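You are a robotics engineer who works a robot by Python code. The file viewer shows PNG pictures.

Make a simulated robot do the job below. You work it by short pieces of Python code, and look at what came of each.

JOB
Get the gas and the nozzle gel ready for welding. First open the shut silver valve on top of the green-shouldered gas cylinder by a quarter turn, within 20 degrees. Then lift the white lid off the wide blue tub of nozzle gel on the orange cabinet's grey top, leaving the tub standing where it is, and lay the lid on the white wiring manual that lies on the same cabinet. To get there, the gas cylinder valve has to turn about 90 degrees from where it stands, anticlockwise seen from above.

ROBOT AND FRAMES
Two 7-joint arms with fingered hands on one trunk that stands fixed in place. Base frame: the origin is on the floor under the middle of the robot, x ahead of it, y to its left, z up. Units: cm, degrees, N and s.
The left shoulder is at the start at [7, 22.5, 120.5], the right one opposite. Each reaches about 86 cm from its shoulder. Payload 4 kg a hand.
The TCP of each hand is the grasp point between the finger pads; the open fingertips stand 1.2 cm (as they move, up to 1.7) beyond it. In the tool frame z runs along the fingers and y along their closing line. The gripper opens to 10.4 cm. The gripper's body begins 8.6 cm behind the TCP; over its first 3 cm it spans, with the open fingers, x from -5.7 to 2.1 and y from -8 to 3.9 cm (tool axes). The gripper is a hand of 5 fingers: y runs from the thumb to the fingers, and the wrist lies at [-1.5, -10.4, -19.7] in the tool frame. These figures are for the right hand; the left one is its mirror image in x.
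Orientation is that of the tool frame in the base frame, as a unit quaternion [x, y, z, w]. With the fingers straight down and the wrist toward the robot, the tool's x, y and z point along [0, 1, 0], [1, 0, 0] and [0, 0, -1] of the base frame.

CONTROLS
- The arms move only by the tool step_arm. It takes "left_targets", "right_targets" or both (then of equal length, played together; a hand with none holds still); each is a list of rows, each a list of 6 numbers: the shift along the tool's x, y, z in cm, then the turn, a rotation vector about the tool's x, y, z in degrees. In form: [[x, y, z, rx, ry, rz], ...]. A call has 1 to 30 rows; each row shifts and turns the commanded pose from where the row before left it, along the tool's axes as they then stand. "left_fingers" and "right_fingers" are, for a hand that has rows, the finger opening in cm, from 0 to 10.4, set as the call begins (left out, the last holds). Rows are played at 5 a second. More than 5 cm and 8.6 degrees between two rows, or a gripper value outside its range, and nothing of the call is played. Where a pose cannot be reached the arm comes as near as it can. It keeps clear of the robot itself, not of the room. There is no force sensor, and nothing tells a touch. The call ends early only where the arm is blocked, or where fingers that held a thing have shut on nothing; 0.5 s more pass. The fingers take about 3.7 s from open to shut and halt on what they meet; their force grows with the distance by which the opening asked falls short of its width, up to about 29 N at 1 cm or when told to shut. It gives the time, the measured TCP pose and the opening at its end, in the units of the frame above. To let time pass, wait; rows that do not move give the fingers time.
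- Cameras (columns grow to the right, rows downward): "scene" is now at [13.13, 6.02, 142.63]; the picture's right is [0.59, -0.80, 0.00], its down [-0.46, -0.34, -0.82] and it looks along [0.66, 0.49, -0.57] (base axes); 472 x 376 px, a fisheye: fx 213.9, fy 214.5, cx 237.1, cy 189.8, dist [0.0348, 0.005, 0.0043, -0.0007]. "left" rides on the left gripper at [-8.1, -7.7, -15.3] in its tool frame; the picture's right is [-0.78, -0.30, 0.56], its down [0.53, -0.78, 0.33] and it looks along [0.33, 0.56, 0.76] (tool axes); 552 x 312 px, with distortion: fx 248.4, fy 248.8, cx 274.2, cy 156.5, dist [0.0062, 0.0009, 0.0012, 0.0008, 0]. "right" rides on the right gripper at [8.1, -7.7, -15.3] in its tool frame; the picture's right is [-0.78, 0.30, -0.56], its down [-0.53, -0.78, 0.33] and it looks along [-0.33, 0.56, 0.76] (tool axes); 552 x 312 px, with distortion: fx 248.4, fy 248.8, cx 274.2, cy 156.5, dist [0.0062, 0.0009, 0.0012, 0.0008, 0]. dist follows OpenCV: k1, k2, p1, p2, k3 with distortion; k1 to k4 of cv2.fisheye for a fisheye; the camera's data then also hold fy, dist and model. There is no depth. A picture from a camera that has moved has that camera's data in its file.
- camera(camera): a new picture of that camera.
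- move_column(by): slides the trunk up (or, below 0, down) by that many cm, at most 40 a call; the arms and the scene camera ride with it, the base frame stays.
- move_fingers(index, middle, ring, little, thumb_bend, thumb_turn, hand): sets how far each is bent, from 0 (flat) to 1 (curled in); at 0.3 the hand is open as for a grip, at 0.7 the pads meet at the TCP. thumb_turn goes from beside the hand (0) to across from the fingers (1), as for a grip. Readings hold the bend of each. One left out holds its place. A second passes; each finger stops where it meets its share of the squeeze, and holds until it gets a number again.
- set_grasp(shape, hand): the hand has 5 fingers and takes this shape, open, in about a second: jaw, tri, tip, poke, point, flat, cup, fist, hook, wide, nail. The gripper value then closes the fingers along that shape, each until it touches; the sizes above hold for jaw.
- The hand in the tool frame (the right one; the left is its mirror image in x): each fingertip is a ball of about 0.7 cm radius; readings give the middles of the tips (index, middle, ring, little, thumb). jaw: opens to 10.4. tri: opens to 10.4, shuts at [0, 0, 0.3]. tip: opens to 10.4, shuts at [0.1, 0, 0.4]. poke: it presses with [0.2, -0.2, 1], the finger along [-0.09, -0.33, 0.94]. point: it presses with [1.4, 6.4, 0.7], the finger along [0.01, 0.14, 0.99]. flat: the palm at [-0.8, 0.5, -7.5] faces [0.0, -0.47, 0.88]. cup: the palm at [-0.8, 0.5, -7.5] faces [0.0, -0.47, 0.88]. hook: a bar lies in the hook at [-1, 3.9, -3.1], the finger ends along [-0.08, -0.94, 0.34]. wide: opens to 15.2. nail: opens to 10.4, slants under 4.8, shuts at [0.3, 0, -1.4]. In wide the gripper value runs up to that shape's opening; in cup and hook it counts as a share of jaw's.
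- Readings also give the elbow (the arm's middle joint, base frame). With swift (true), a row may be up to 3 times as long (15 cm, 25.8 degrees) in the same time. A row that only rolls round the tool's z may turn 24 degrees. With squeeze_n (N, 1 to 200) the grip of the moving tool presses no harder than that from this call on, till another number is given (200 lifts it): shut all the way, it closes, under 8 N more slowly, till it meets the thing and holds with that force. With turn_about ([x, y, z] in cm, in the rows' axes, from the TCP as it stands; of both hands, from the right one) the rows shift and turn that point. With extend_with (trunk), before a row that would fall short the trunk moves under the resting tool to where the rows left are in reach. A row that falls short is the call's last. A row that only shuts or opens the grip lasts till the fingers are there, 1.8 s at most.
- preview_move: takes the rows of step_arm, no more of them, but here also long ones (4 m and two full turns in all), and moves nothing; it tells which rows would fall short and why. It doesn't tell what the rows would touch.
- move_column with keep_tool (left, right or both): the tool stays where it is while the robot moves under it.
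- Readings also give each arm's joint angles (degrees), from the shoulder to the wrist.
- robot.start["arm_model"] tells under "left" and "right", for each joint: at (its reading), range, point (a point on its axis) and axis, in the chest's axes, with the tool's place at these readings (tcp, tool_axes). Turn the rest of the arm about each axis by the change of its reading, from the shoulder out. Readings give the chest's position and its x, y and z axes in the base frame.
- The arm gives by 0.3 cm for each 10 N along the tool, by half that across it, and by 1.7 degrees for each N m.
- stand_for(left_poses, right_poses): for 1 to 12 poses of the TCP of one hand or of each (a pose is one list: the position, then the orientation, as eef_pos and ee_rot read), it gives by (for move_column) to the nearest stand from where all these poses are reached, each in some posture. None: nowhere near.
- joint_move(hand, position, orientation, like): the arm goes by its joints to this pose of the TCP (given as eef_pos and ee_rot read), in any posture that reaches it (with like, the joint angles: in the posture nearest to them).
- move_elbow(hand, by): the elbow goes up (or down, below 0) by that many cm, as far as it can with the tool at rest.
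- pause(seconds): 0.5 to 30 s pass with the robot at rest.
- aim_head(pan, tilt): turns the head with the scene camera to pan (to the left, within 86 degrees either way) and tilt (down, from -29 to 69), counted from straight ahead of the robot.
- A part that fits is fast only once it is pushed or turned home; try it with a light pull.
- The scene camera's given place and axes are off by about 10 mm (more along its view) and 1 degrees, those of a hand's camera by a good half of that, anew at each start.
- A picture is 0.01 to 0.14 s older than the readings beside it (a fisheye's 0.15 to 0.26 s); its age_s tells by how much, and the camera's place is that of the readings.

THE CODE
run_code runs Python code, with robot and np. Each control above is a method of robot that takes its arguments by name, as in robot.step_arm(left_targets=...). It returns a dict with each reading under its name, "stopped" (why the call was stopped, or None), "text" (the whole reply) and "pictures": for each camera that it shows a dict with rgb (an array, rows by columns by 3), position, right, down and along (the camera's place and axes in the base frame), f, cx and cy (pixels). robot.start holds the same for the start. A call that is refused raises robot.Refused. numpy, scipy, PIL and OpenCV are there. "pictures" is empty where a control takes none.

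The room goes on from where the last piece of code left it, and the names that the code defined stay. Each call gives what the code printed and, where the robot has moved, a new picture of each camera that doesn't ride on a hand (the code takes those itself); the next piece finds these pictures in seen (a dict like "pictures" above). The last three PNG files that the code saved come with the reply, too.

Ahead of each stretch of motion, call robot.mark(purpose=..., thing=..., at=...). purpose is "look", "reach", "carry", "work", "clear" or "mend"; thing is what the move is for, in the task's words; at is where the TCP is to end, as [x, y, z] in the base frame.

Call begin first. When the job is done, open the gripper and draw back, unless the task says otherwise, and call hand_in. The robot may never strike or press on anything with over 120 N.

Request:
begin()

```text
The code runs in /workdir/runs/start0.
time_s: 0.0
left_eef_pos: [35.45, 42.72, 120.81]
left_ee_rot: [0.707, 0.707, -0.001, -0.001]
left_width: 10.36
left_shape: jaw
left_bend: [0.3, 0.3, 0.3, 0.3, 0.3, 0.97]
left_fingertips: [[-0.66, 5.84, 0.29], [1.11, 5.87, 0.43], [2.74, 5.92, -0.08], [4.27, 5.67, -1.93], [-0.02, -5.93, 0.21]]
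left_joint angles: [-15.9, 82.4, 66.3, 121.9, 93.1, -103.5, 25.7]
left_elbow: [6.94, 55.53, 117.96]
right_eef_pos: [55.28, 5.32, 124.06]
right_ee_rot: [0.706, 0.708, -0.001, 0.0]
right_width: 10.37
right_shape: jaw
right_bend: [0.3, 0.3, 0.3, 0.3, 0.3, 0.97]
right_fingertips: [[0.57, 5.76, 0.35], [-1.06, 5.84, 0.42], [-2.8, 5.91, 0.06], [-4.3, 5.74, -1.86], [0.03, -5.86, 0.2]]
right_joint angles: [119.5, 7.9, -86.9, 80.1, -97.6, 90.7, -108.1]
right_elbow: [35.7, -25.28, 136.64]
trunk travel left (down, up): [-70.0, 24.0]
chest position: [0.01, 0.08, 120.47]
chest axes: [[1.0, 0.0004, -0.0002], [-0.0004, 1.0, -0.0002], [0.0002, 0.0002, 1.0]]
head pan, tilt: [36.5, 34.5]
at 0 s; pictures: scene
```

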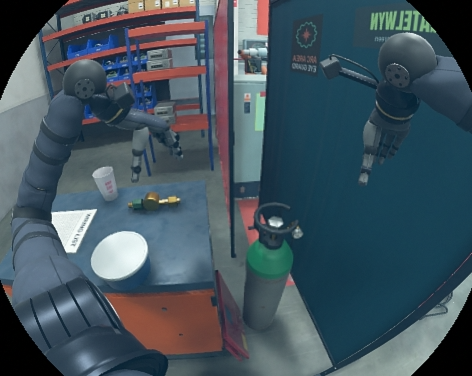

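```python
import numpy as np, cv2, json
from PIL import Image
print(robot.start.keys())
print(robot.start['text'])
print(robot.start['arm_model'])
p=robot.start['pictures']['scene']
print({k:v for k,v in p.items() if k!='rgb'})
def save(p,name,s=3,crop=None):
    im=p['rgb'] if isinstance(p,dict) else p
    if crop: im=im[crop[1]:crop[3],crop[0]:crop[2]]
    im=cv2.resize(im,None,fx=s,fy=s,interpolation=cv2.INTER_CUBIC)
    Image.fromarray(im).save(name)
S0=p
save(p,'s.png',3)
r=robot.camera(camera='left');L0=r['pictures']['left'];save(L0,'l.png',2)
r=robot.camera(camera='right');R0=r['pictures']['right'];save(R0,'r.png',2)
print({k:v for k,v in L0.items() if k!='rgb'})
print({k:v for k,v in R0.items() if k!='rgb'})
```

```text
dict_keys(['stopped', 'text', 'time_s', 'left_eef_pos', 'left_ee_rot', 'left_width', 'left_shape', 'left_bend', 'left_fingertips', 'left_joint angles', 'left_elbow', 'right_eef_pos', 'right_ee_rot', 'right_width', 'right_shape', 'right_bend', 'right_fingertips', 'right_joint angles', 'right_elbow', 'trunk travel left (down, up)', 'chest position', 'chest axes', 'head pan, tilt', 'pictures', 'arm_model'])
time_s: 0.0
left_eef_pos: [35.45, 42.72, 120.81]
left_ee_rot: [0.707, 0.707, -0.001, -0.001]
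left_width: 10.36
left_shape: jaw
left_bend: [0.3, 0.3, 0.3, 0.3, 0.3, 0.97]
left_fingertips: [[-0.66, 5.84, 0.29], [1.11, 5.87, 0.43], [2.74, 5.92, -0.08], [4.27, 5.67, -1.93], [-0.02, -5.93, 0.21]]
left_joint angles: [-15.9, 82.4, 66.3, 121.9, 93.1, -103.5, 25.7]
left_elbow: [6.94, 55.53, 117.96]
right_eef_pos: [55.28, 5.32, 124.06]
right_ee_rot: [0.706, 0.708, -0.001, 0.0]
right_width: 10.37
right_shape: jaw
right_bend: [0.3, 0.3, 0.3, 0.3, 0.3, 0.97]
right_fingertips: [[0.57, 5.76, 0.35], [-1.06, 5.84, 0.42], [-2.8, 5.91, 0.06], [-4.3, 5.74, -1.86], [0.03, -5.86, 0.2]]
right_joint angles: [119.5, 7.9, -86.9, 80.1, -97.6, 90.7, -108.1]
right_elbow: [35.7, -25.28, 136.64]
trunk travel left (down, up): [-70.0, 24.0]
chest position: [0.01, 0.08, 120.47]
chest axes: [[1.0, 0.0004, -0.0002], [-0.0004, 1.0, -0.0002], [0.0002, 0.0002, 1.0]]
head pan, tilt: [36.5, 34.5]
{'left': {'at': [-15.93, 82.44, 66.29, 121.88, 93.08, -103.53, 25.65], 'range': [[-66.0, 170.0], [-23.0, 147.0], [-147.0, 147.0], [2.0, 144.0], [-164.0, 164.0], [-115.0, 115.0], [-172.0, 172.0]], 'point': [[6.98, 15.47, 0.01], [6.98, 22.47, 0.01], [6.62, 32.29, -1.24], [7.06, 55.43, -2.63], [13.22, 53.06, 5.05], [25.0, 44.18, 20.1], [28.31, 44.18, 15.71]], 'axis': [[0.0, -1.0, -0.0002], [0.9616, 0.0001, -0.2743], [0.0361, -0.9913, 0.1263], [0.7711, -0.0528, -0.6345], [-0.5588, 0.4214, -0.7142], [-0.3461, -0.9012, -0.261], [-0.602, -0.0001, 0.7985]], 'slides': [False, False, False, False, False, False, False], 'tcp': [35.44, 42.68, 0.38], 'tool_axes': [[0.0004, 1.0, 0.0004], [1.0, -0.0004, 0.0003], [0.0003, 0.0004, -1.0]]}, 'right': {'at': [119.48, 7.95, -86.91, 80.15, -97.63, 90.71, -108.08], 'range': [[-66.0, 170.0], [-23.0, 147.0], [-147.0, 147.0], [2.0, 144.0], [-164.0, 164.0], [-115.0, 115.0], [-172.0, 172.0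]], 'point': [[6.98, -15.53, 0.0], [6.98, -22.53, 0.0], [15.52, -23.89, 4.83], [35.62, -25.11, 16.32], [39.66, -16.29, 19.19], [44.72, 3.75, 23.34], [48.02, 3.75, 18.95]], 'axis': [[0.0, -1.0, -0.0002], [0.4922, 0.0002, -0.8705], [0.8621, -0.1383, 0.4875], [-0.498, -0.0535, 0.8655], [0.2398, 0.9507, 0.1968], [-0.7599, 0.3099, -0.5715], [0.6013, 0.0008, -0.799]], 'slides': [False, False, False, False, False, False, False], 'tcp': [55.15, 5.26, 3.61], 'tool_axes': [[-0.0009, 1.0, 0.0003], [1.0, 0.0009, -0.0007], [-0.0007, 0.0003, -1.0]]}}
{'position': array([ 13.13,   6.02, 142.63]), 'right': array([ 5.948e-01, -8.039e-01,  1.000e-04]), 'down': array([-0.456 , -0.3374, -0.8235]), 'along': array([ 0.6621,  0.4898, -0.5673]), 'f': 213.9, 'cx': 237.1, 'cy': 189.8, 'fy': 214.5, 'dist': array([ 0.0348,  0.005 ,  0.0043, -0.0007]), 'model': 'fisheye', 'age_s': 0.175}
{'position': array([ 27.8 ,  34.63, 136.15]), 'right': array([-0.2963, -0.7759, -0.5568]), 'down': array([-0.777 ,  0.5349, -0.3319]), 'along': array([ 0.5554,  0.3344, -0.7615]), 'f': 248.4, 'cx': 274.2, 'cy': 156.5, 'fy': 248.8, 'dist': array([0.0062, 0.0009, 0.0012, 0.0008, 0.    ]), 'model': 'radial', 'age_s': 0.048}
{'position': array([ 47.62,  13.48, 139.35]), 'right': array([ 0.2984, -0.7751,  0.557 ]), 'down': array([-0.7768, -0.5363, -0.3301]), 'along': array([ 0.5546, -0.3342, -0.7621]), 'f': 248.4, 'cx': 274.2, 'cy': 156.5, 'fy': 248.8, 'dist': array([0.0062, 0.0009, 0.0012, 0.0008, 0.    ]), 'model': 'radial', 'age_s': 0.015}
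at 0 s; pictures: s.png, l.png, r.png
```

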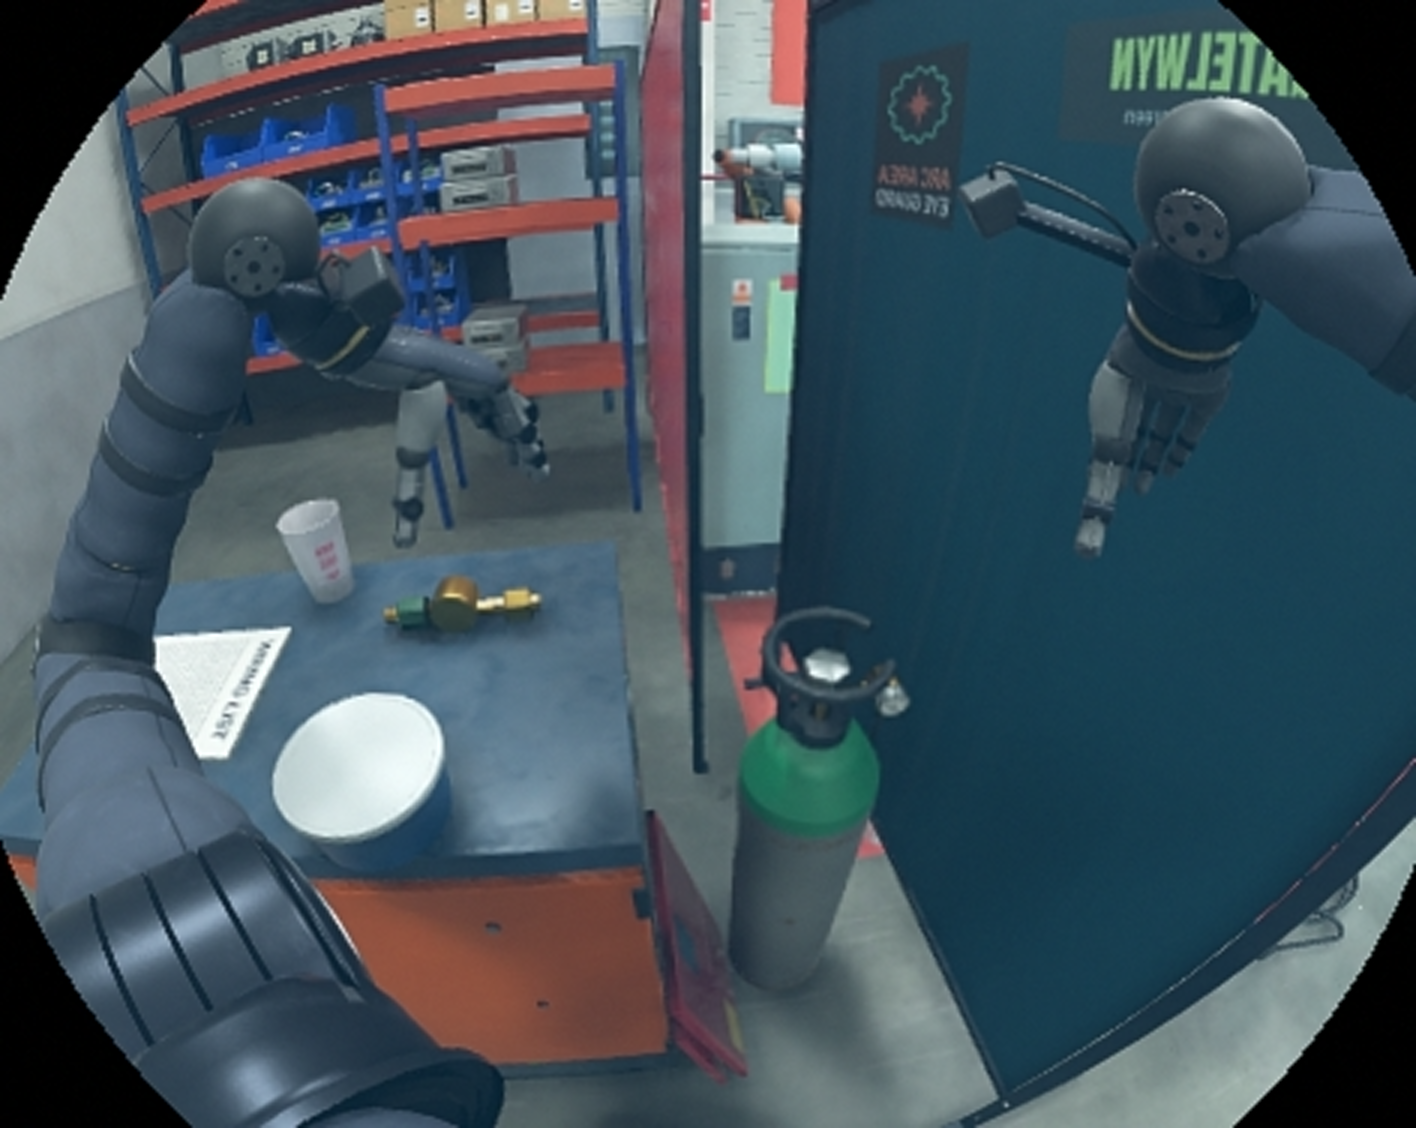

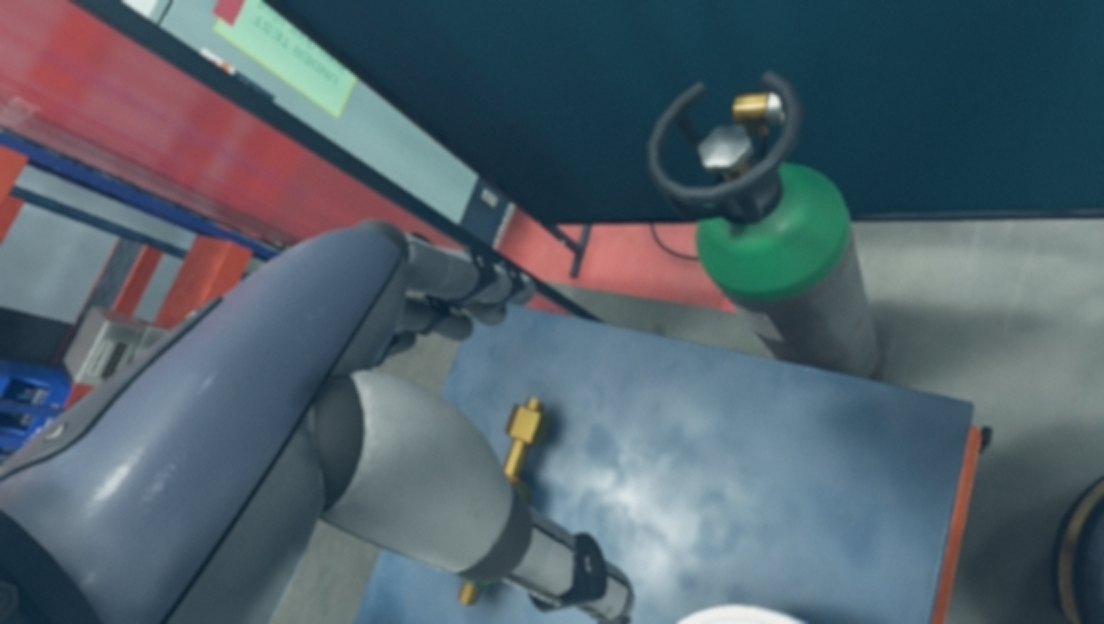

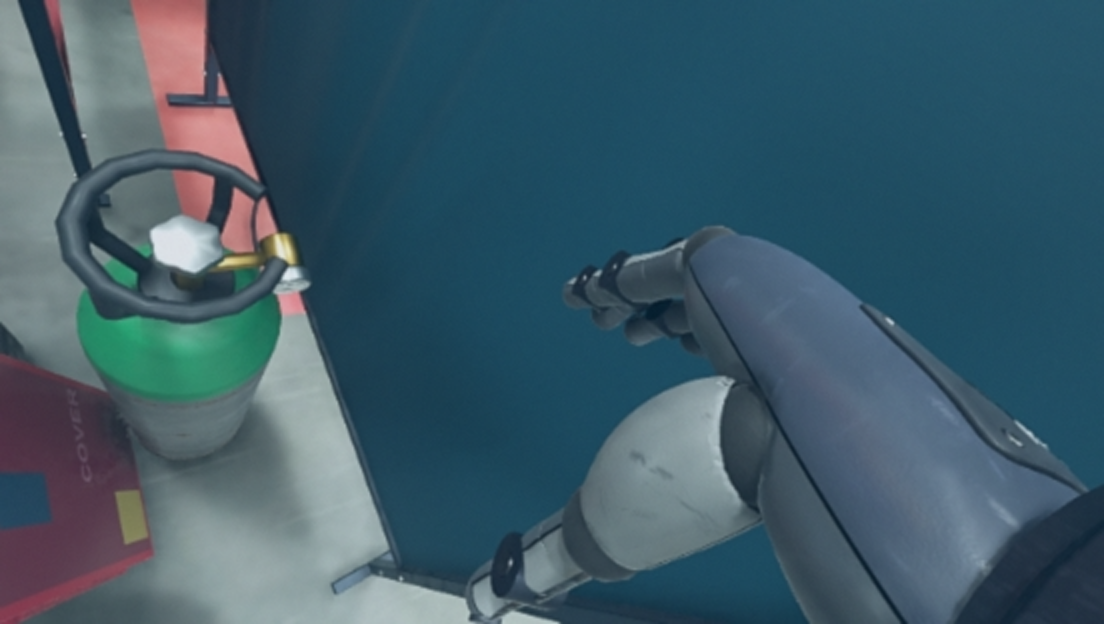

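```python
from scipy.spatial.transform import Rotation as Rot
from scipy.optimize import least_squares
np.set_printoptions(precision=2,suppress=True)
def K(p): return np.array([[p['f'],0,p['cx']],[0,p['fy'],p['cy']],[0,0,1.]])
def Rc(p):
    M=np.array([p['right'],p['down'],p['along']],float)
    u,s,vt=np.linalg.svd(M); return u@vt
def ray(p,uv):
    uv=np.array(uv,float).reshape(-1,1,2)
    if p['model']=='fisheye': n=cv2.fisheye.undistortPoints(uv,K(p),np.array(p['dist'],float))
    else: n=cv2.undistortPoints(uv,K(p),np.array(p['dist'],float))
    n=n.reshape(-1,2); d=np.c_[n,np.ones(len(n))]@Rc(p)
    d/=np.linalg.norm(d,axis=1)[:,None]
    return d[0] if len(d)==1 else d
def proj(p,X):
    X=np.array(X,float).reshape(-1,3); c=(X-p['position'])@Rc(p).T
    if p['model']=='fisheye': uv,_=cv2.fisheye.projectPoints(c.reshape(-1,1,3),np.zeros(3),np.zeros(3),K(p),np.array(p['dist'],float))
    else: uv,_=cv2.projectPoints(c.reshape(-1,1,3),np.zeros(3),np.zeros(3),K(p),np.array(p['dist'],float))
    uv=uv.reshape(-1,2); return uv[0] if len(uv)==1 else uv
def tri(obs):
    A=np.zeros((3,3));b=np.zeros(3)
    for p,uv in obs:
        d=ray(p,uv);M=np.eye(3)-np.outer(d,d);A+=M;b+=M@p['position']
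    X=np.linalg.solve(A,b)
    return X,[np.linalg.norm(np.cross(ray(p,uv),X-p['position'])).round(2) for p,uv in obs]
def onz(p,uv,z):
    d=np.atleast_2d(ray(p,uv));t=(z-p['position'][2])/d[:,2];X=p['position']+d*t[:,None]
    return X[0] if len(X)==1 else X
def zoom(p,name,crop,s=8,pts=None,grid=10):
    im=p['rgb'][crop[1]:crop[3],crop[0]:crop[2]]
    im=cv2.resize(im,None,fx=s,fy=s,interpolation=cv2.INTER_CUBIC).copy()
    f=lambda u,v:(int(round((u-crop[0]+.5)*s-.5)),int(round((v-crop[1]+.5)*s-.5)))
    if grid:
        for u in range(-(-crop[0]//grid)*grid,crop[2],grid):
            x=f(u,0)[0];cv2.line(im,(x,0),(x,8),(255,255,0),1);cv2.putText(im,str(u),(x-12,20),0,0.4,(255,255,0),1)
            for v in range(-(-crop[1]//grid)*grid,crop[3],grid): cv2.circle(im,f(u,v),1,(255,255,0),-1)
        for v in range(-(-crop[1]//grid)*grid,crop[3],grid):
            y=f(0,v)[1];cv2.line(im,(0,y),(8,y),(255,255,0),1);cv2.putText(im,str(v),(10,y+4),0,0.4,(255,255,0),1)
    if pts is not None:
        for u,v in np.array(pts).reshape(-1,2):
            if abs(u)<5000 and abs(v)<5000: cv2.circle(im,f(u,v),2,(255,0,0),-1)
    Image.fromarray(im).save(name)
zoom(S0,'s.png',(235,190,315,290),10)
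zoom(L0,'l.png',(315,25,435,155),8)
zoom(R0,'r.png',(20,65,170,205),7)
print(tri([(S0,(275.5,221)),(L0,(362.5,73.5)),(R0,(92.5,121))]))
print(tri([(S0,(275.5,221)),(R0,(92.5,121))]))
print(tri([(L0,(362.5,73.5)),(R0,(92.5,121))]))
```

```text
(array([67.47, 28.  , 89.13]), [np.float64(0.73), np.float64(0.28), np.float64(0.72)])
(array([67.41, 27.91, 89.48]), [np.float64(0.71), np.float64(0.71)])
(array([68.33, 27.76, 87.61]), [np.float64(0.06), np.float64(0.06)])
at 0 s; pictures: s.png, l.png, r.png
```

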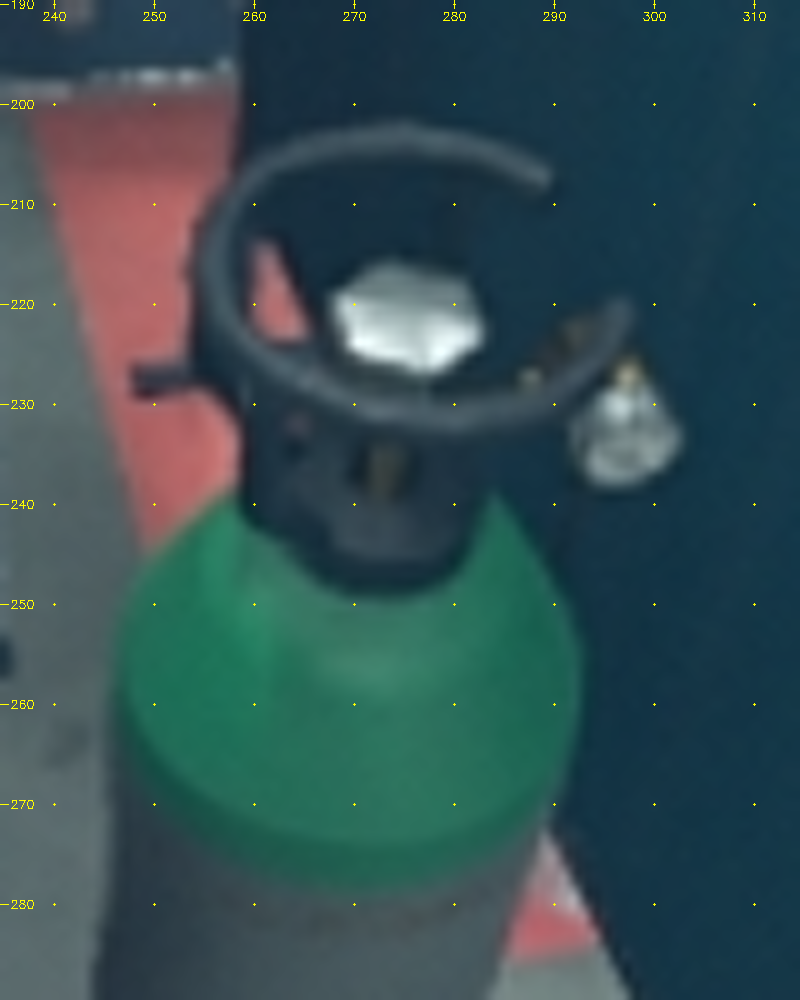

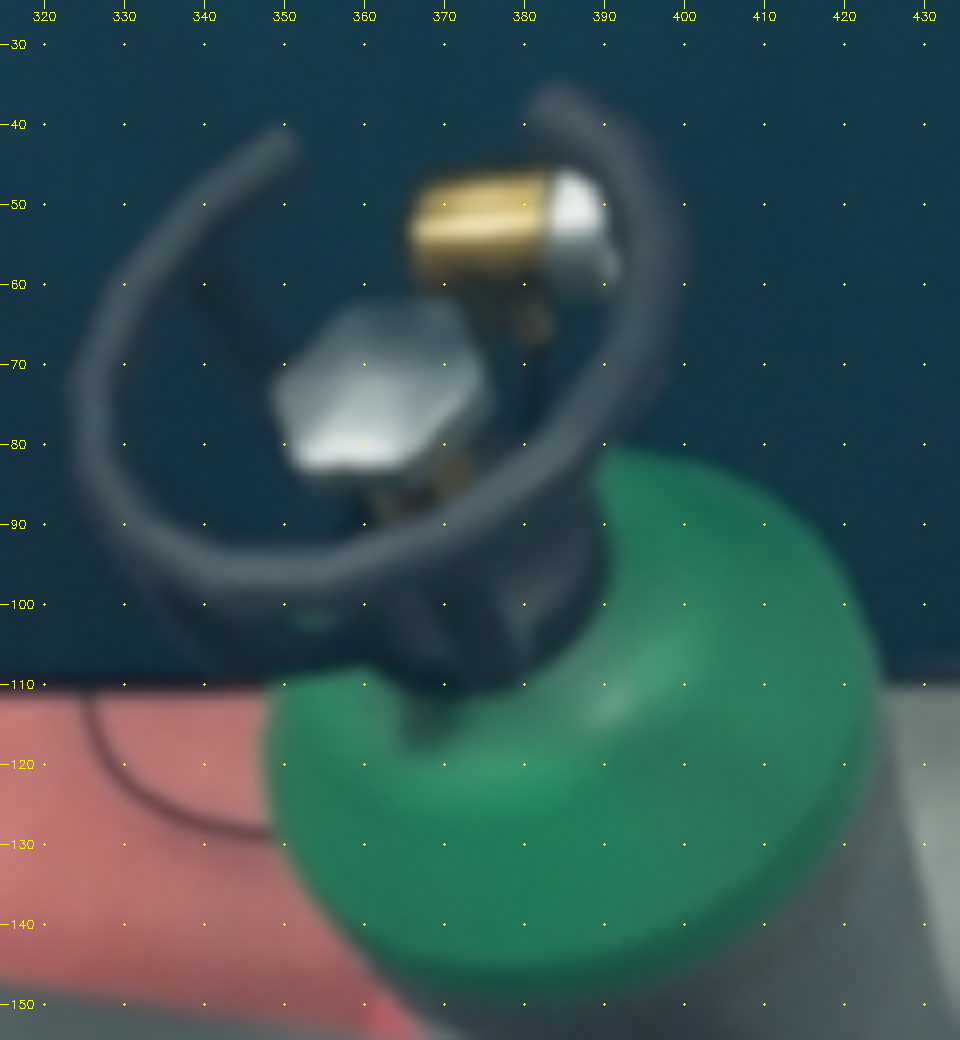

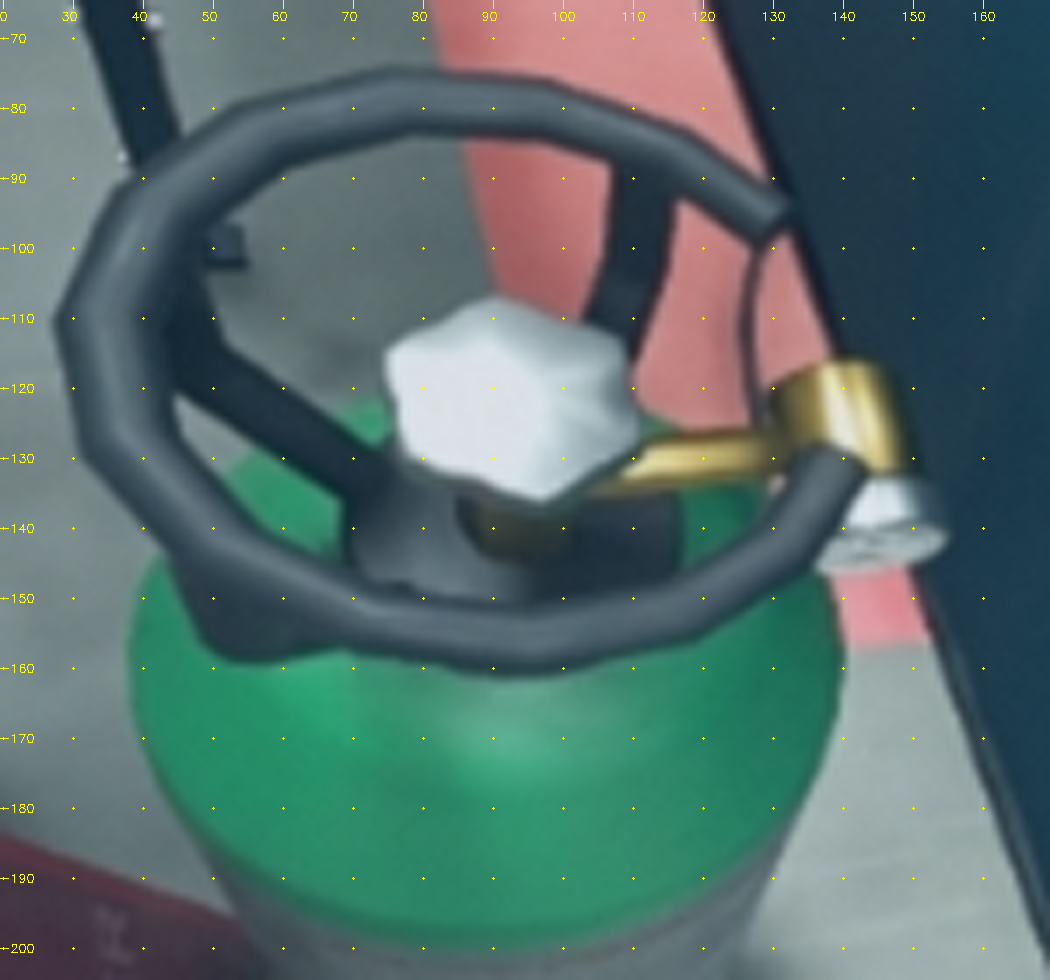

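```python
print('end A',tri([(L0,(350,42.5)),(R0,(130,97))]),tri([(S0,(289.5,207.5)),(L0,(350,42.5)),(R0,(130,97))]))
print('end B',tri([(L0,(382.5,37.5)),(R0,(140,130))]),tri([(S0,(297,220)),(L0,(382.5,37.5)),(R0,(140,130))]))
ringR=[(130,97),(116,87),(97,80),(77,79),(57,84),(43,94),(35,111),(38,127),(51,142),(72,152),(95,156),(117,152),(132,143),(140,131)]
ringL=[(350,42.5),(340,50),(331,60),(326,72),(326.5,83),(332,91),(341,95.5),(354,96),(370,91),(384,82),(393,70),(397,57),(393,46),(383,37.5)]
ringS=[(289.5,207.5),(283,204.5),(275,203.3),(265,204.5),(259,208.5),(256,215),(257,222),(263,227),(270,230),(279,231.5),(288,230),(294,226),(297,220.5)]
def circ(P):
    A=np.c_[2*P[:,:2],np.ones(len(P))];s=np.linalg.lstsq(A,(P[:,:2]**2).sum(1),rcond=None)[0]
    r=np.sqrt(s[2]+s[0]**2+s[1]**2);return s[:2],round(r,2),np.std(np.linalg.norm(P[:,:2]-s[:2],axis=1)).round(2)
for z in [88,89,90,91,92,93]:
    print(z,circ(onz(R0,ringR,z)),circ(onz(L0,ringL,z)),circ(onz(S0,ringS,z)))
hexR=[(90.5,107),(108,113),(111,126),(97,136),(78,129),(74.5,115)]
hexL=[(358.5,62.5),(371,62),(375,72),(365,83.5),(352,83),(349,73)]
for z in [87,88]:
  for p,h in ((R0,hexR),(L0,hexL)):
    P=onz(p,h,z);c=P.mean(0);print(z,c,np.linalg.norm(P-c,axis=1),np.degrees(np.arctan2(*(P-c)[:,1::-1].T)))
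zoom(S0,'s.png',(30,155,230,310),6)
zoom(L0,'l.png',(200,130,520,312),4,grid=20)
```

```text
end A (array([75.68, 25.72, 90.26]), [np.float64(0.45), np.float64(0.45)]) (array([74.56, 26.01, 91.78]), [np.float64(0.75), np.float64(0.25), np.float64(0.98)])
end B (array([70.55, 20.47, 90.51]), [np.float64(0.35), np.float64(0.35)]) (array([69.7 , 20.84, 91.84]), [np.float64(0.6), np.float64(0.23), np.float64(0.8)])
88 (array([69.07, 28.03]), np.float64(7.84), np.float64(0.05)) (array([70.68, 27.5 ]), np.float64(8.08), np.float64(0.08)) (array([71.46, 30.24]), np.float64(8.16), np.float64(0.1))
89 (array([68.65, 27.74]), np.float64(7.69), np.float64(0.05)) (array([69.79, 27.64]), np.float64(7.91), np.float64(0.08)) (array([70.39, 29.8 ]), np.float64(8.01), np.float64(0.1))
90 (array([68.23, 27.46]), np.float64(7.54), np.float64(0.05)) (array([68.9 , 27.79]), np.float64(7.74), np.float64(0.08)) (array([69.32, 29.36]), np.float64(7.86), np.float64(0.1))
91 (array([67.82, 27.18]), np.float64(7.39), np.float64(0.05)) (array([68.01, 27.94]), np.float64(7.58), np.float64(0.08)) (array([68.26, 28.91]), np.float64(7.71), np.float64(0.1))
92 (array([67.4 , 26.89]), np.float64(7.23), np.float64(0.05)) (array([67.12, 28.09]), np.float64(7.41), np.float64(0.07)) (array([67.19, 28.47]), np.float64(7.56), np.float64(0.1))
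93 (array([66.98, 26.61]), np.float64(7.08), np.float64(0.04)) (array([66.23, 28.24]), np.float64(7.24), np.float64(0.07)) (array([66.12, 28.03]), np.float64(7.41), np.float64(0.09))
87 [68.64 27.77 87.  ] [2.9  2.97 2.85 3.09 2.9  2.94] [  43.79  -15.33  -72.47 -135.78  163.51  106.27]
87 [69.28 27.75 87.  ] [3.25 3.09 3.09 3.34 3.11 3.1 ] [ -16.04  -72.63 -134.81  164.55  106.14   44.21]
88 [68.24 27.5  88.  ] [2.85 2.92 2.79 3.03 2.85 2.88] [  43.79  -15.33  -72.47 -135.78  163.51  106.27]
88 [68.44 27.89 88.  ] [3.18 3.03 3.03 3.28 3.05 3.04] [ -16.04  -72.63 -134.81  164.55  106.14   44.21]
at 0 s; pictures: s.png, l.png
```

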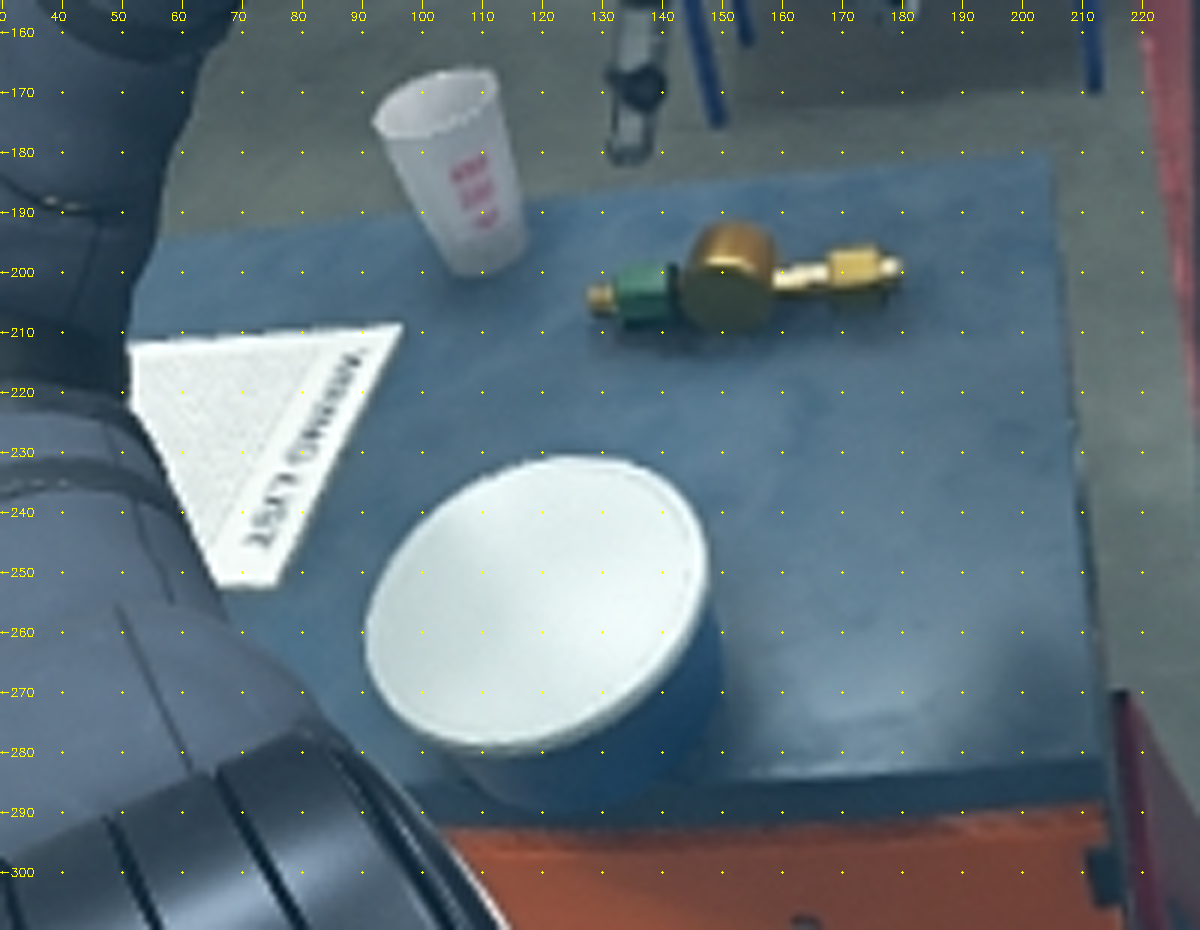

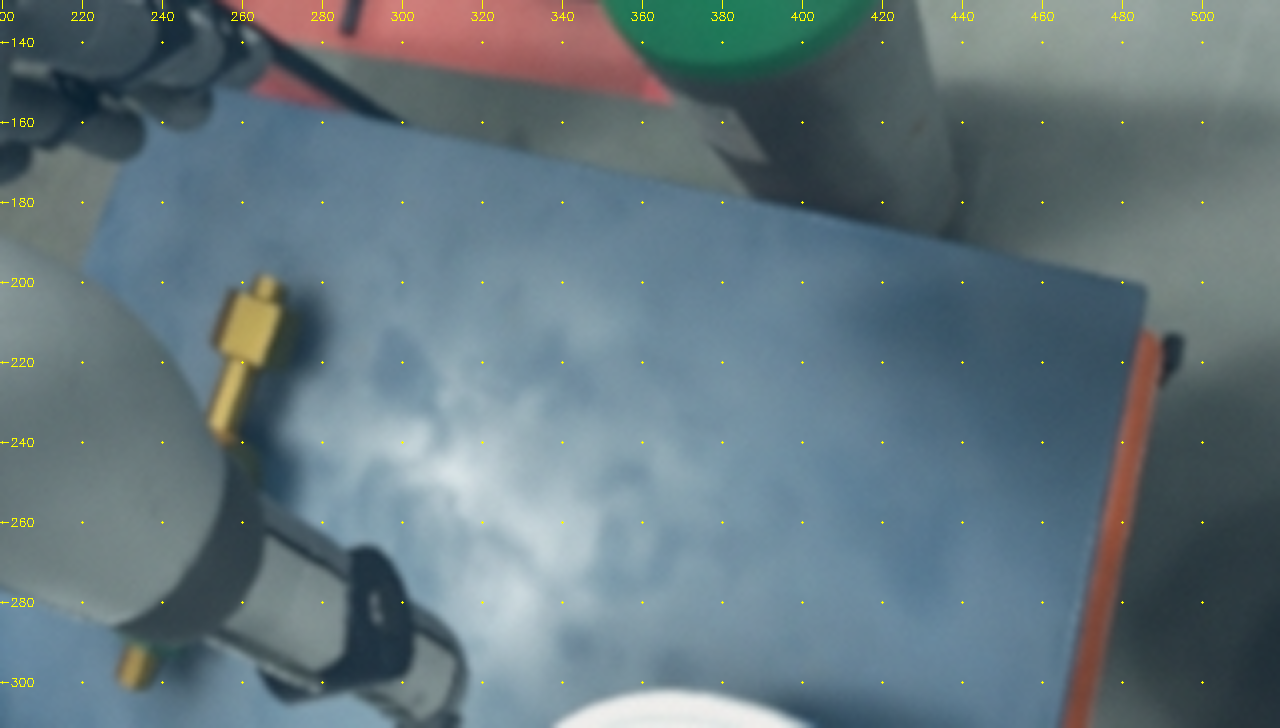

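```python
print('corner',tri([(S0,(213,281)),(L0,(486,201))]))
print('reg tip',tri([(S0,(179.5,199)),(L0,(267,199))]))
print('reg nut',tri([(S0,(172,199)),(L0,(262.5,211.5))]))
print('reg tip2',tri([(S0,(127.5,204.5)),(L0,(232.5,301))]))
lidS=[(125,230.5),(135,231.5),(143,237),(147.5,248),(145.5,259),(138,269),(126,276.5),(113,278.5),(100,275.5),(92,267),(90.8,259),(95,248),(103,239.5),(114,233)]
for z in [84,86,88,90,92,94,96,98,100]:
    print(z,circ(onz(S0,lidS,z)), onz(L0,[(338,311),(366,302),(402,311)],z)[:,:2].ravel())
for z in [84,86,88]:
    print(z,'man',onz(S0,[(96.5,208.7),(75.5,252.5),(51,212),(66,252.5)],z)[:,:2].ravel())
    print('cab',onz(S0,[(213,281),(205,180),(57,194),(150,284.5),(0,281)],z)[:,:2].ravel())
    print('cup',onz(S0,[(110,196)],z))
```

```text
corner (array([32.74, 27.63, 95.62]), [np.float64(0.34), np.float64(0.34)])
reg tip (array([ 46.73,  54.58, 100.54]), [np.float64(0.22), np.float64(0.22)])
reg nut (array([ 44.7 ,  55.85, 101.2 ]), [np.float64(0.29), np.float64(0.29)])
reg tip2 (array([33.89, 67.92, 99.63]), [np.float64(0.64), np.float64(0.64)])
84 (array([22.73, 67.51]), np.float64(11.66), np.float64(0.2)) [27.8  56.58 27.57 50.84 24.69 45.8 ]
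86 (array([22.4 , 65.41]), np.float64(11.27), np.float64(0.19)) [27.8  55.74 27.58 50.22 24.81 45.37]
88 (array([22.07, 63.31]), np.float64(10.87), np.float64(0.19)) [27.8  54.9  27.59 49.6  24.92 44.94]
90 (array([21.74, 61.22]), np.float64(10.47), np.float64(0.18)) [27.8  54.05 27.6  48.98 25.04 44.51]
92 (array([21.42, 59.12]), np.float64(10.07), np.float64(0.17)) [27.8  53.21 27.6  48.35 25.16 44.08]
94 (array([21.09, 57.02]), np.float64(9.67), np.float64(0.16)) [27.8  52.37 27.61 47.73 25.28 43.66]
96 (array([20.76, 54.92]), np.float64(9.28), np.float64(0.16)) [27.8  51.53 27.62 47.11 25.4  43.23]
98 (array([20.44, 52.83]), np.float64(8.88), np.float64(0.15)) [27.8  50.69 27.63 46.49 25.52 42.8 ]
100 (array([20.11, 50.73]), np.float64(8.48), np.float64(0.14)) [27.8  49.85 27.64 45.87 25.64 42.37]
84 man [ 28.   101.91   8.76  82.     6.79 123.15   5.22  85.5 ]
cab [ 37.18  33.09  78.82  75.44  14.45 139.96  23.02  47.5  -28.07  95.32]
cup [ 37.98 106.06  84.  ]
86 man [ 27.49  98.64   8.91  79.41   7.   119.16   5.49  82.79]
cab [ 36.36  32.17  76.58  73.08  14.4  135.39  22.69  46.08 -26.66  92.27]
cup [ 37.14 102.65  86.  ]
88 man [ 26.98  95.37   9.06  76.81   7.22 115.16   5.76  80.08]
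cab [ 35.53  31.25  74.34  70.71  14.36 130.82  22.35  44.67 -25.26  89.23]
cup [36.29 99.23 88.  ]
at 0 s; pictures: none, as the robot has not moved
```

```python
def avg(cam,n=6):
    ps=[robot.camera(camera=cam)['pictures'][cam] for i in range(n)]
    p=dict(ps[-1]);p['f32']=np.mean([q['rgb'].astype(np.float32) for q in ps],0);p['rgb']=p['f32'].round().astype(np.uint8);return p
S1=avg('scene',4)
q=dict(S1);q['rgb']=np.clip((S1['f32']-170)*3,0,255).astype(np.uint8)
zoom(q,'s.png',(80,220,160,300),12)
q['rgb']=np.clip(255*(S1['f32']/255)**0.6,0,255).astype(np.uint8)
zoom(q,'s2.png',(80,220,160,300),12)
print('screen foot',onz(S0,[(292,272),(335,367)],8),onz(R0,[(198,284),(110,40)],8),onz(L0,[(280,111),(550,108)],8))
def state():
    return robot.camera(camera='scene')
st=state();print(st.keys())
def Rdown(az):
    a=np.radians(az);y=np.array([np.cos(a),np.sin(a),0]);z=np.array([0,0,-1.]);return Rot.from_matrix(np.c_[np.cross(y,z),y,z])
V=np.array([68.3,27.6,87.3])
print(robot.stand_for(left_poses=[list(V)+list(Rdown(a).as_quat()) for a in (-45,0,45)]))
```

```text
screen foot [[108.18  25.56   8.  ]
 [ 59.73 -29.56   8.  ]] [[ 55.58 -30.74   8.  ]
 [144.74  71.18   8.  ]] [[151.81  73.84   8.  ]
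 [ 65.13 -26.25   8.  ]]
dict_keys(['stopped', 'text', 'taken', 'pictures'])
{'stopped': None, 'text': 'by: -10.0', 'by': -10.0, 'pictures': {}}
at 0 s; pictures: scene, s.png, s2.png
```

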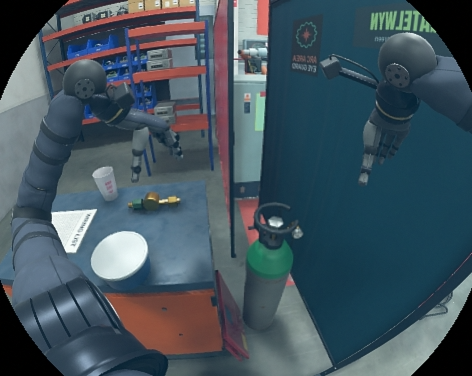

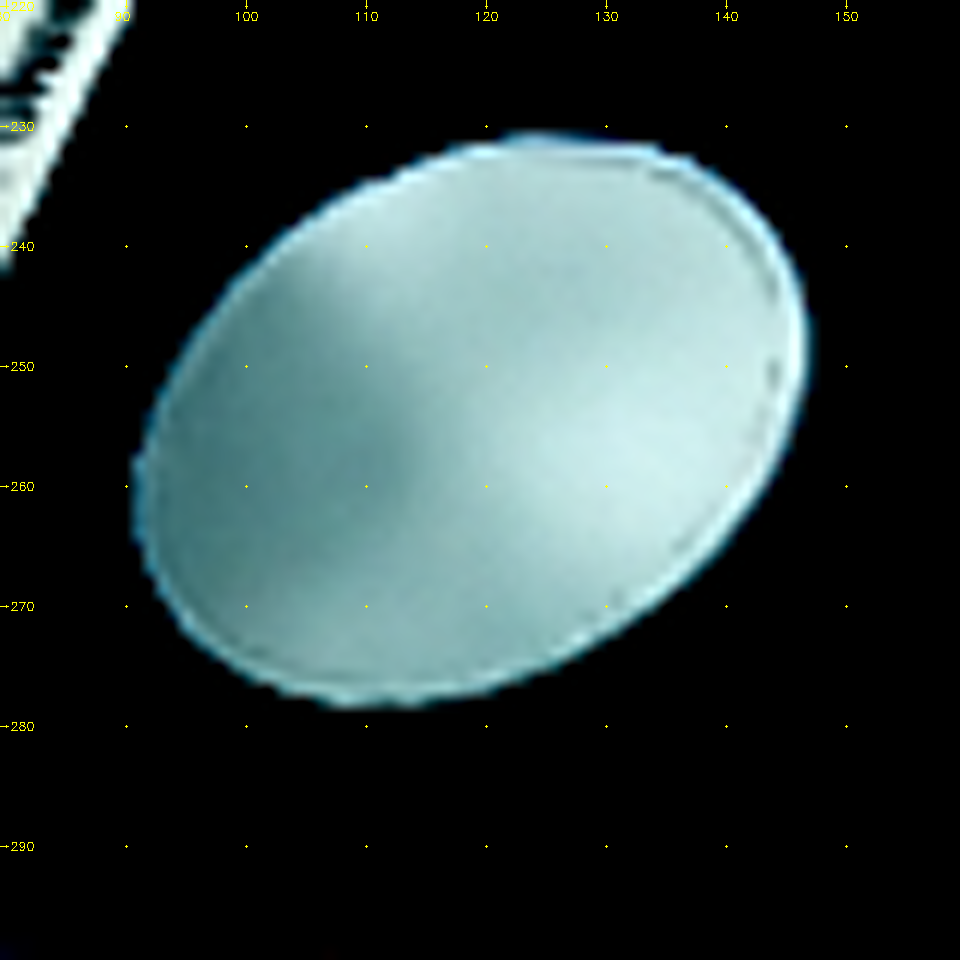

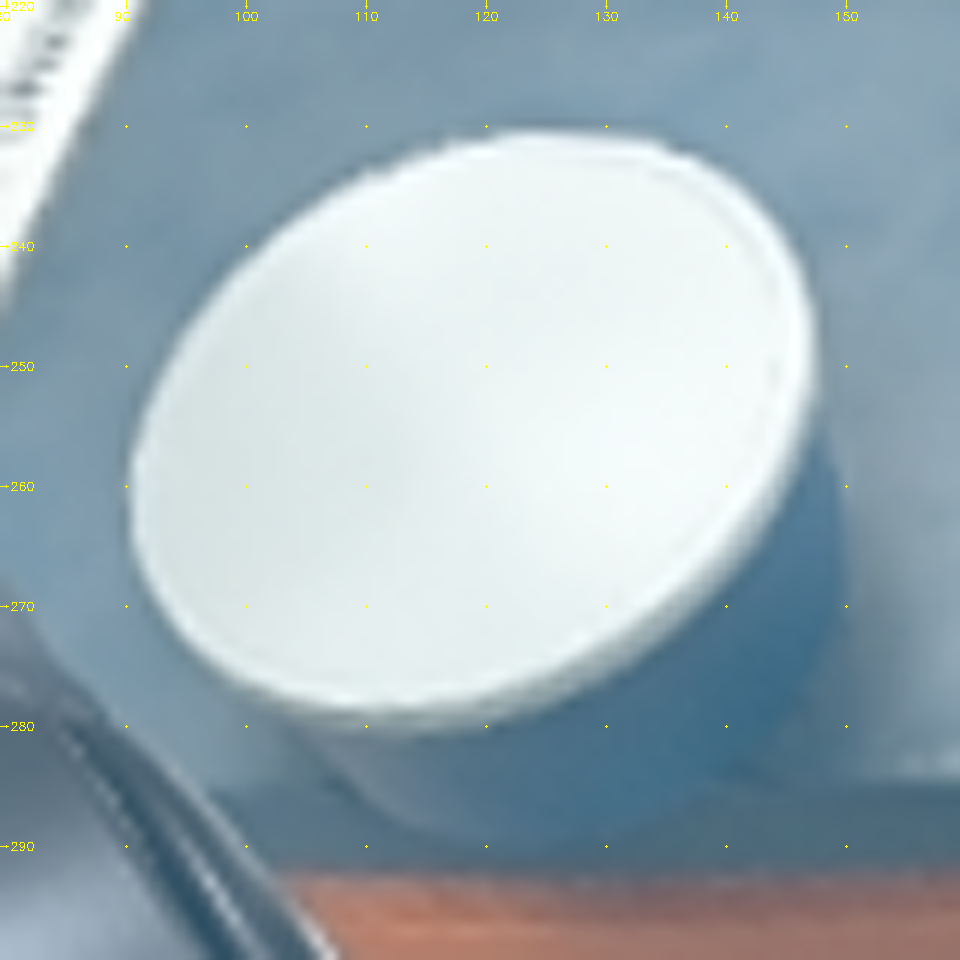

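```python
AM=robot.start['arm_model']
def fk(h,q,cz=120.47):
    m=AM[h];R=np.eye(3);t=np.array([0.01,0.08,cz]);pts=[]
    for i in range(7):
        a=np.array(m['axis'][i]);a=a/np.linalg.norm(a);p=np.array(m['point'][i])
        pts.append(R@p+t)
        Ri=cv2.Rodrigues(a*np.radians(q[i]-m['at'][i]))[0]
        t=t+R@(p-Ri@p);R=R@Ri
    return R@np.array(m['tcp'])+t,R@np.array(m['tool_axes']).T,np.array(pts)
def ik(h,P,Rr,q0,cz=120.47,w=0.003,elz=None):
    rg=np.array(AM[h]['range']);Rm=Rr.as_matrix()
    def f(q):
        p,R,pts=fk(h,q,cz)
        e=[p-P,cv2.Rodrigues(R@Rm.T)[0].ravel()*30,w*(q-q0)]
        if elz is not None:e.append([0.05*(pts[3][2]-elz)])
        return np.concatenate(e)
    s=least_squares(f,np.clip(q0,rg[:,0]+2.1,rg[:,1]-2.1),bounds=(rg[:,0]+2,rg[:,1]-2),diff_step=None,max_nfev=60)
    return s.x,np.linalg.norm(s.fun[:6]),fk(h,s.x,cz)[2]
cur=robot.start
def pose(h,r=None):
    r=r or cur
    return np.array(r[h+'_eef_pos']),Rot.from_quat(r[h+'_ee_rot'])
def rows_from(P0,R0_,poses):
    rows=[]
    for P,R in poses:
        rows.append([float(v) for v in np.r_[R0_.inv().apply(P-P0),(R0_.inv()*R).as_rotvec(degrees=True)]]);P0,R0_=P,R
    return rows
P0,Q0=pose('left')
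for a0 in (-105,-45,15):
    ps=[(V+[0,0,12],Rdown(a0)),(V,Rdown(a0)),(V,Rdown(a0+30)),(V,Rdown(a0+60)),(V,Rdown(a0+95))]
    print(a0,robot.preview_move(left_targets=rows_from(P0,Q0,ps))['text'])
    q=np.array(cur['left_joint angles'])
    for P,R in ps:
        q,e,pts=ik('left',P,R,q);print('  ',q.round(0),round(e,2),pts[3],pts[5])
```

```text
-105 left hand would fall short: row 1, 2, 3 (row 1: the arm is stretched; short by 2.7 cm and 7.0 degrees; another posture of the arm reaches the last pose; with extend_with the robot looks for a place from which the rows are in reach)
left fingertips at the last pose, as now bent (base frame): [[74.0, 26.0, 87.2], [74.4, 27.6, 87.1], [74.8, 29.3, 87.5], [74.8, 30.8, 89.4], [62.6, 28.6, 87.3]]
   [ -64.  145.   38.   62.  162.  -68. -105.] 8.85 [ 32.62  40.46 131.24] [ 62.16  36.47 122.51]
   [ -64.  145.   29.   75.  162.  -51. -108.] 13.65 [ 32.56  40.67 131.02] [ 58.67  34.69 115.29]
   [-64. 144.  29.  78. 162. -34. -81.] 10.76 [ 32.39  40.96 130.92] [ 57.55  34.27 113.97]
   [-64. 145.  25.  81. 162. -17. -55.] 7.09 [ 32.51  40.8  130.91] [ 56.    34.29 111.65]
   [-64. 145.  24.  87.  73. -12.  62.] 5.29 [ 32.51  40.81 130.9 ] [ 54.05  32.59 110.08]
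-45 left hand would fall short: row 2, 3, 4, 5 (row 2: joint 1, 2, 5 at its end (1 is at the shoulder); short by 11.0 cm and 0.0 degrees; another posture of the arm reaches the last pose; with extend_with the robot looks for a place from which the rows are in reach)
left fingertips at the last pose, as now bent (base frame): [[72.6, 31.6, 87.2], [71.4, 32.8, 87.1], [70.1, 34.0, 87.5], [68.8, 34.7, 89.4], [64.6, 23.1, 87.3]]
   [-64. 145.  34.  67. 162. -37. -54.] 0.91 [ 32.59  40.57 131.12] [ 60.95  36.1  119.25]
   [-64. 145.  25.  81. 162. -17. -55.] 7.09 [ 32.51  40.8  130.91] [ 56.    34.29 111.65]
   [-64. 145.  23.  86.  87.  -9.  44.] 5.29 [ 32.5   40.83 130.89] [ 54.28  33.22 110.08]
   [-64. 145.  28.  91.  60. -29.  95.] 6.23 [ 32.55  40.71 130.99] [ 53.17  29.65 110.56]
   [-64. 145.  33.  93.  69. -51. 117.] 9.49 [ 32.59  40.58 131.11] [ 53.12  26.97 112.19]
15 left hand would fall short: row 2, 3, 4, 5 (row 2: joint 1, 2 at its end (1 is at the shoulder); short by 8.9 cm and 0.0 degrees; the last pose is in reach with the trunk moved by -5.0 cm; with extend_with the robot looks for a place from which the rows are in reach)
left fingertips at the last pose, as now bent (base frame): [[67.0, 33.2, 87.2], [65.4, 32.7, 87.1], [63.7, 32.3, 87.5], [62.4, 31.5, 89.4], [70.4, 22.0, 87.3]]
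   [-64. 145.  44.  83.  79. -45.  71.] 0.26 [ 32.64  40.34 131.39] [ 57.59  26.52 119.09]
   [-64. 145.  28.  91.  60. -29.  95.] 6.23 [ 32.55  40.71 130.99] [ 53.17  29.64 110.56]
   [-64. 145.  33.  93.  67. -48. 114.] 8.94 [ 32.58  40.6  131.09] [ 53.05  27.22 111.92]
   [-64. 145.  36.  92.  78. -62. 131.] 12.31 [ 32.6   40.52 131.18] [ 53.87  26.29 113.57]
   [-64. 145.  38.  87.  95. -72. 151.] 15.91 [ 32.61  40.47 131.23] [ 55.59  26.92 115.31]
at 0 s; pictures: scene
```

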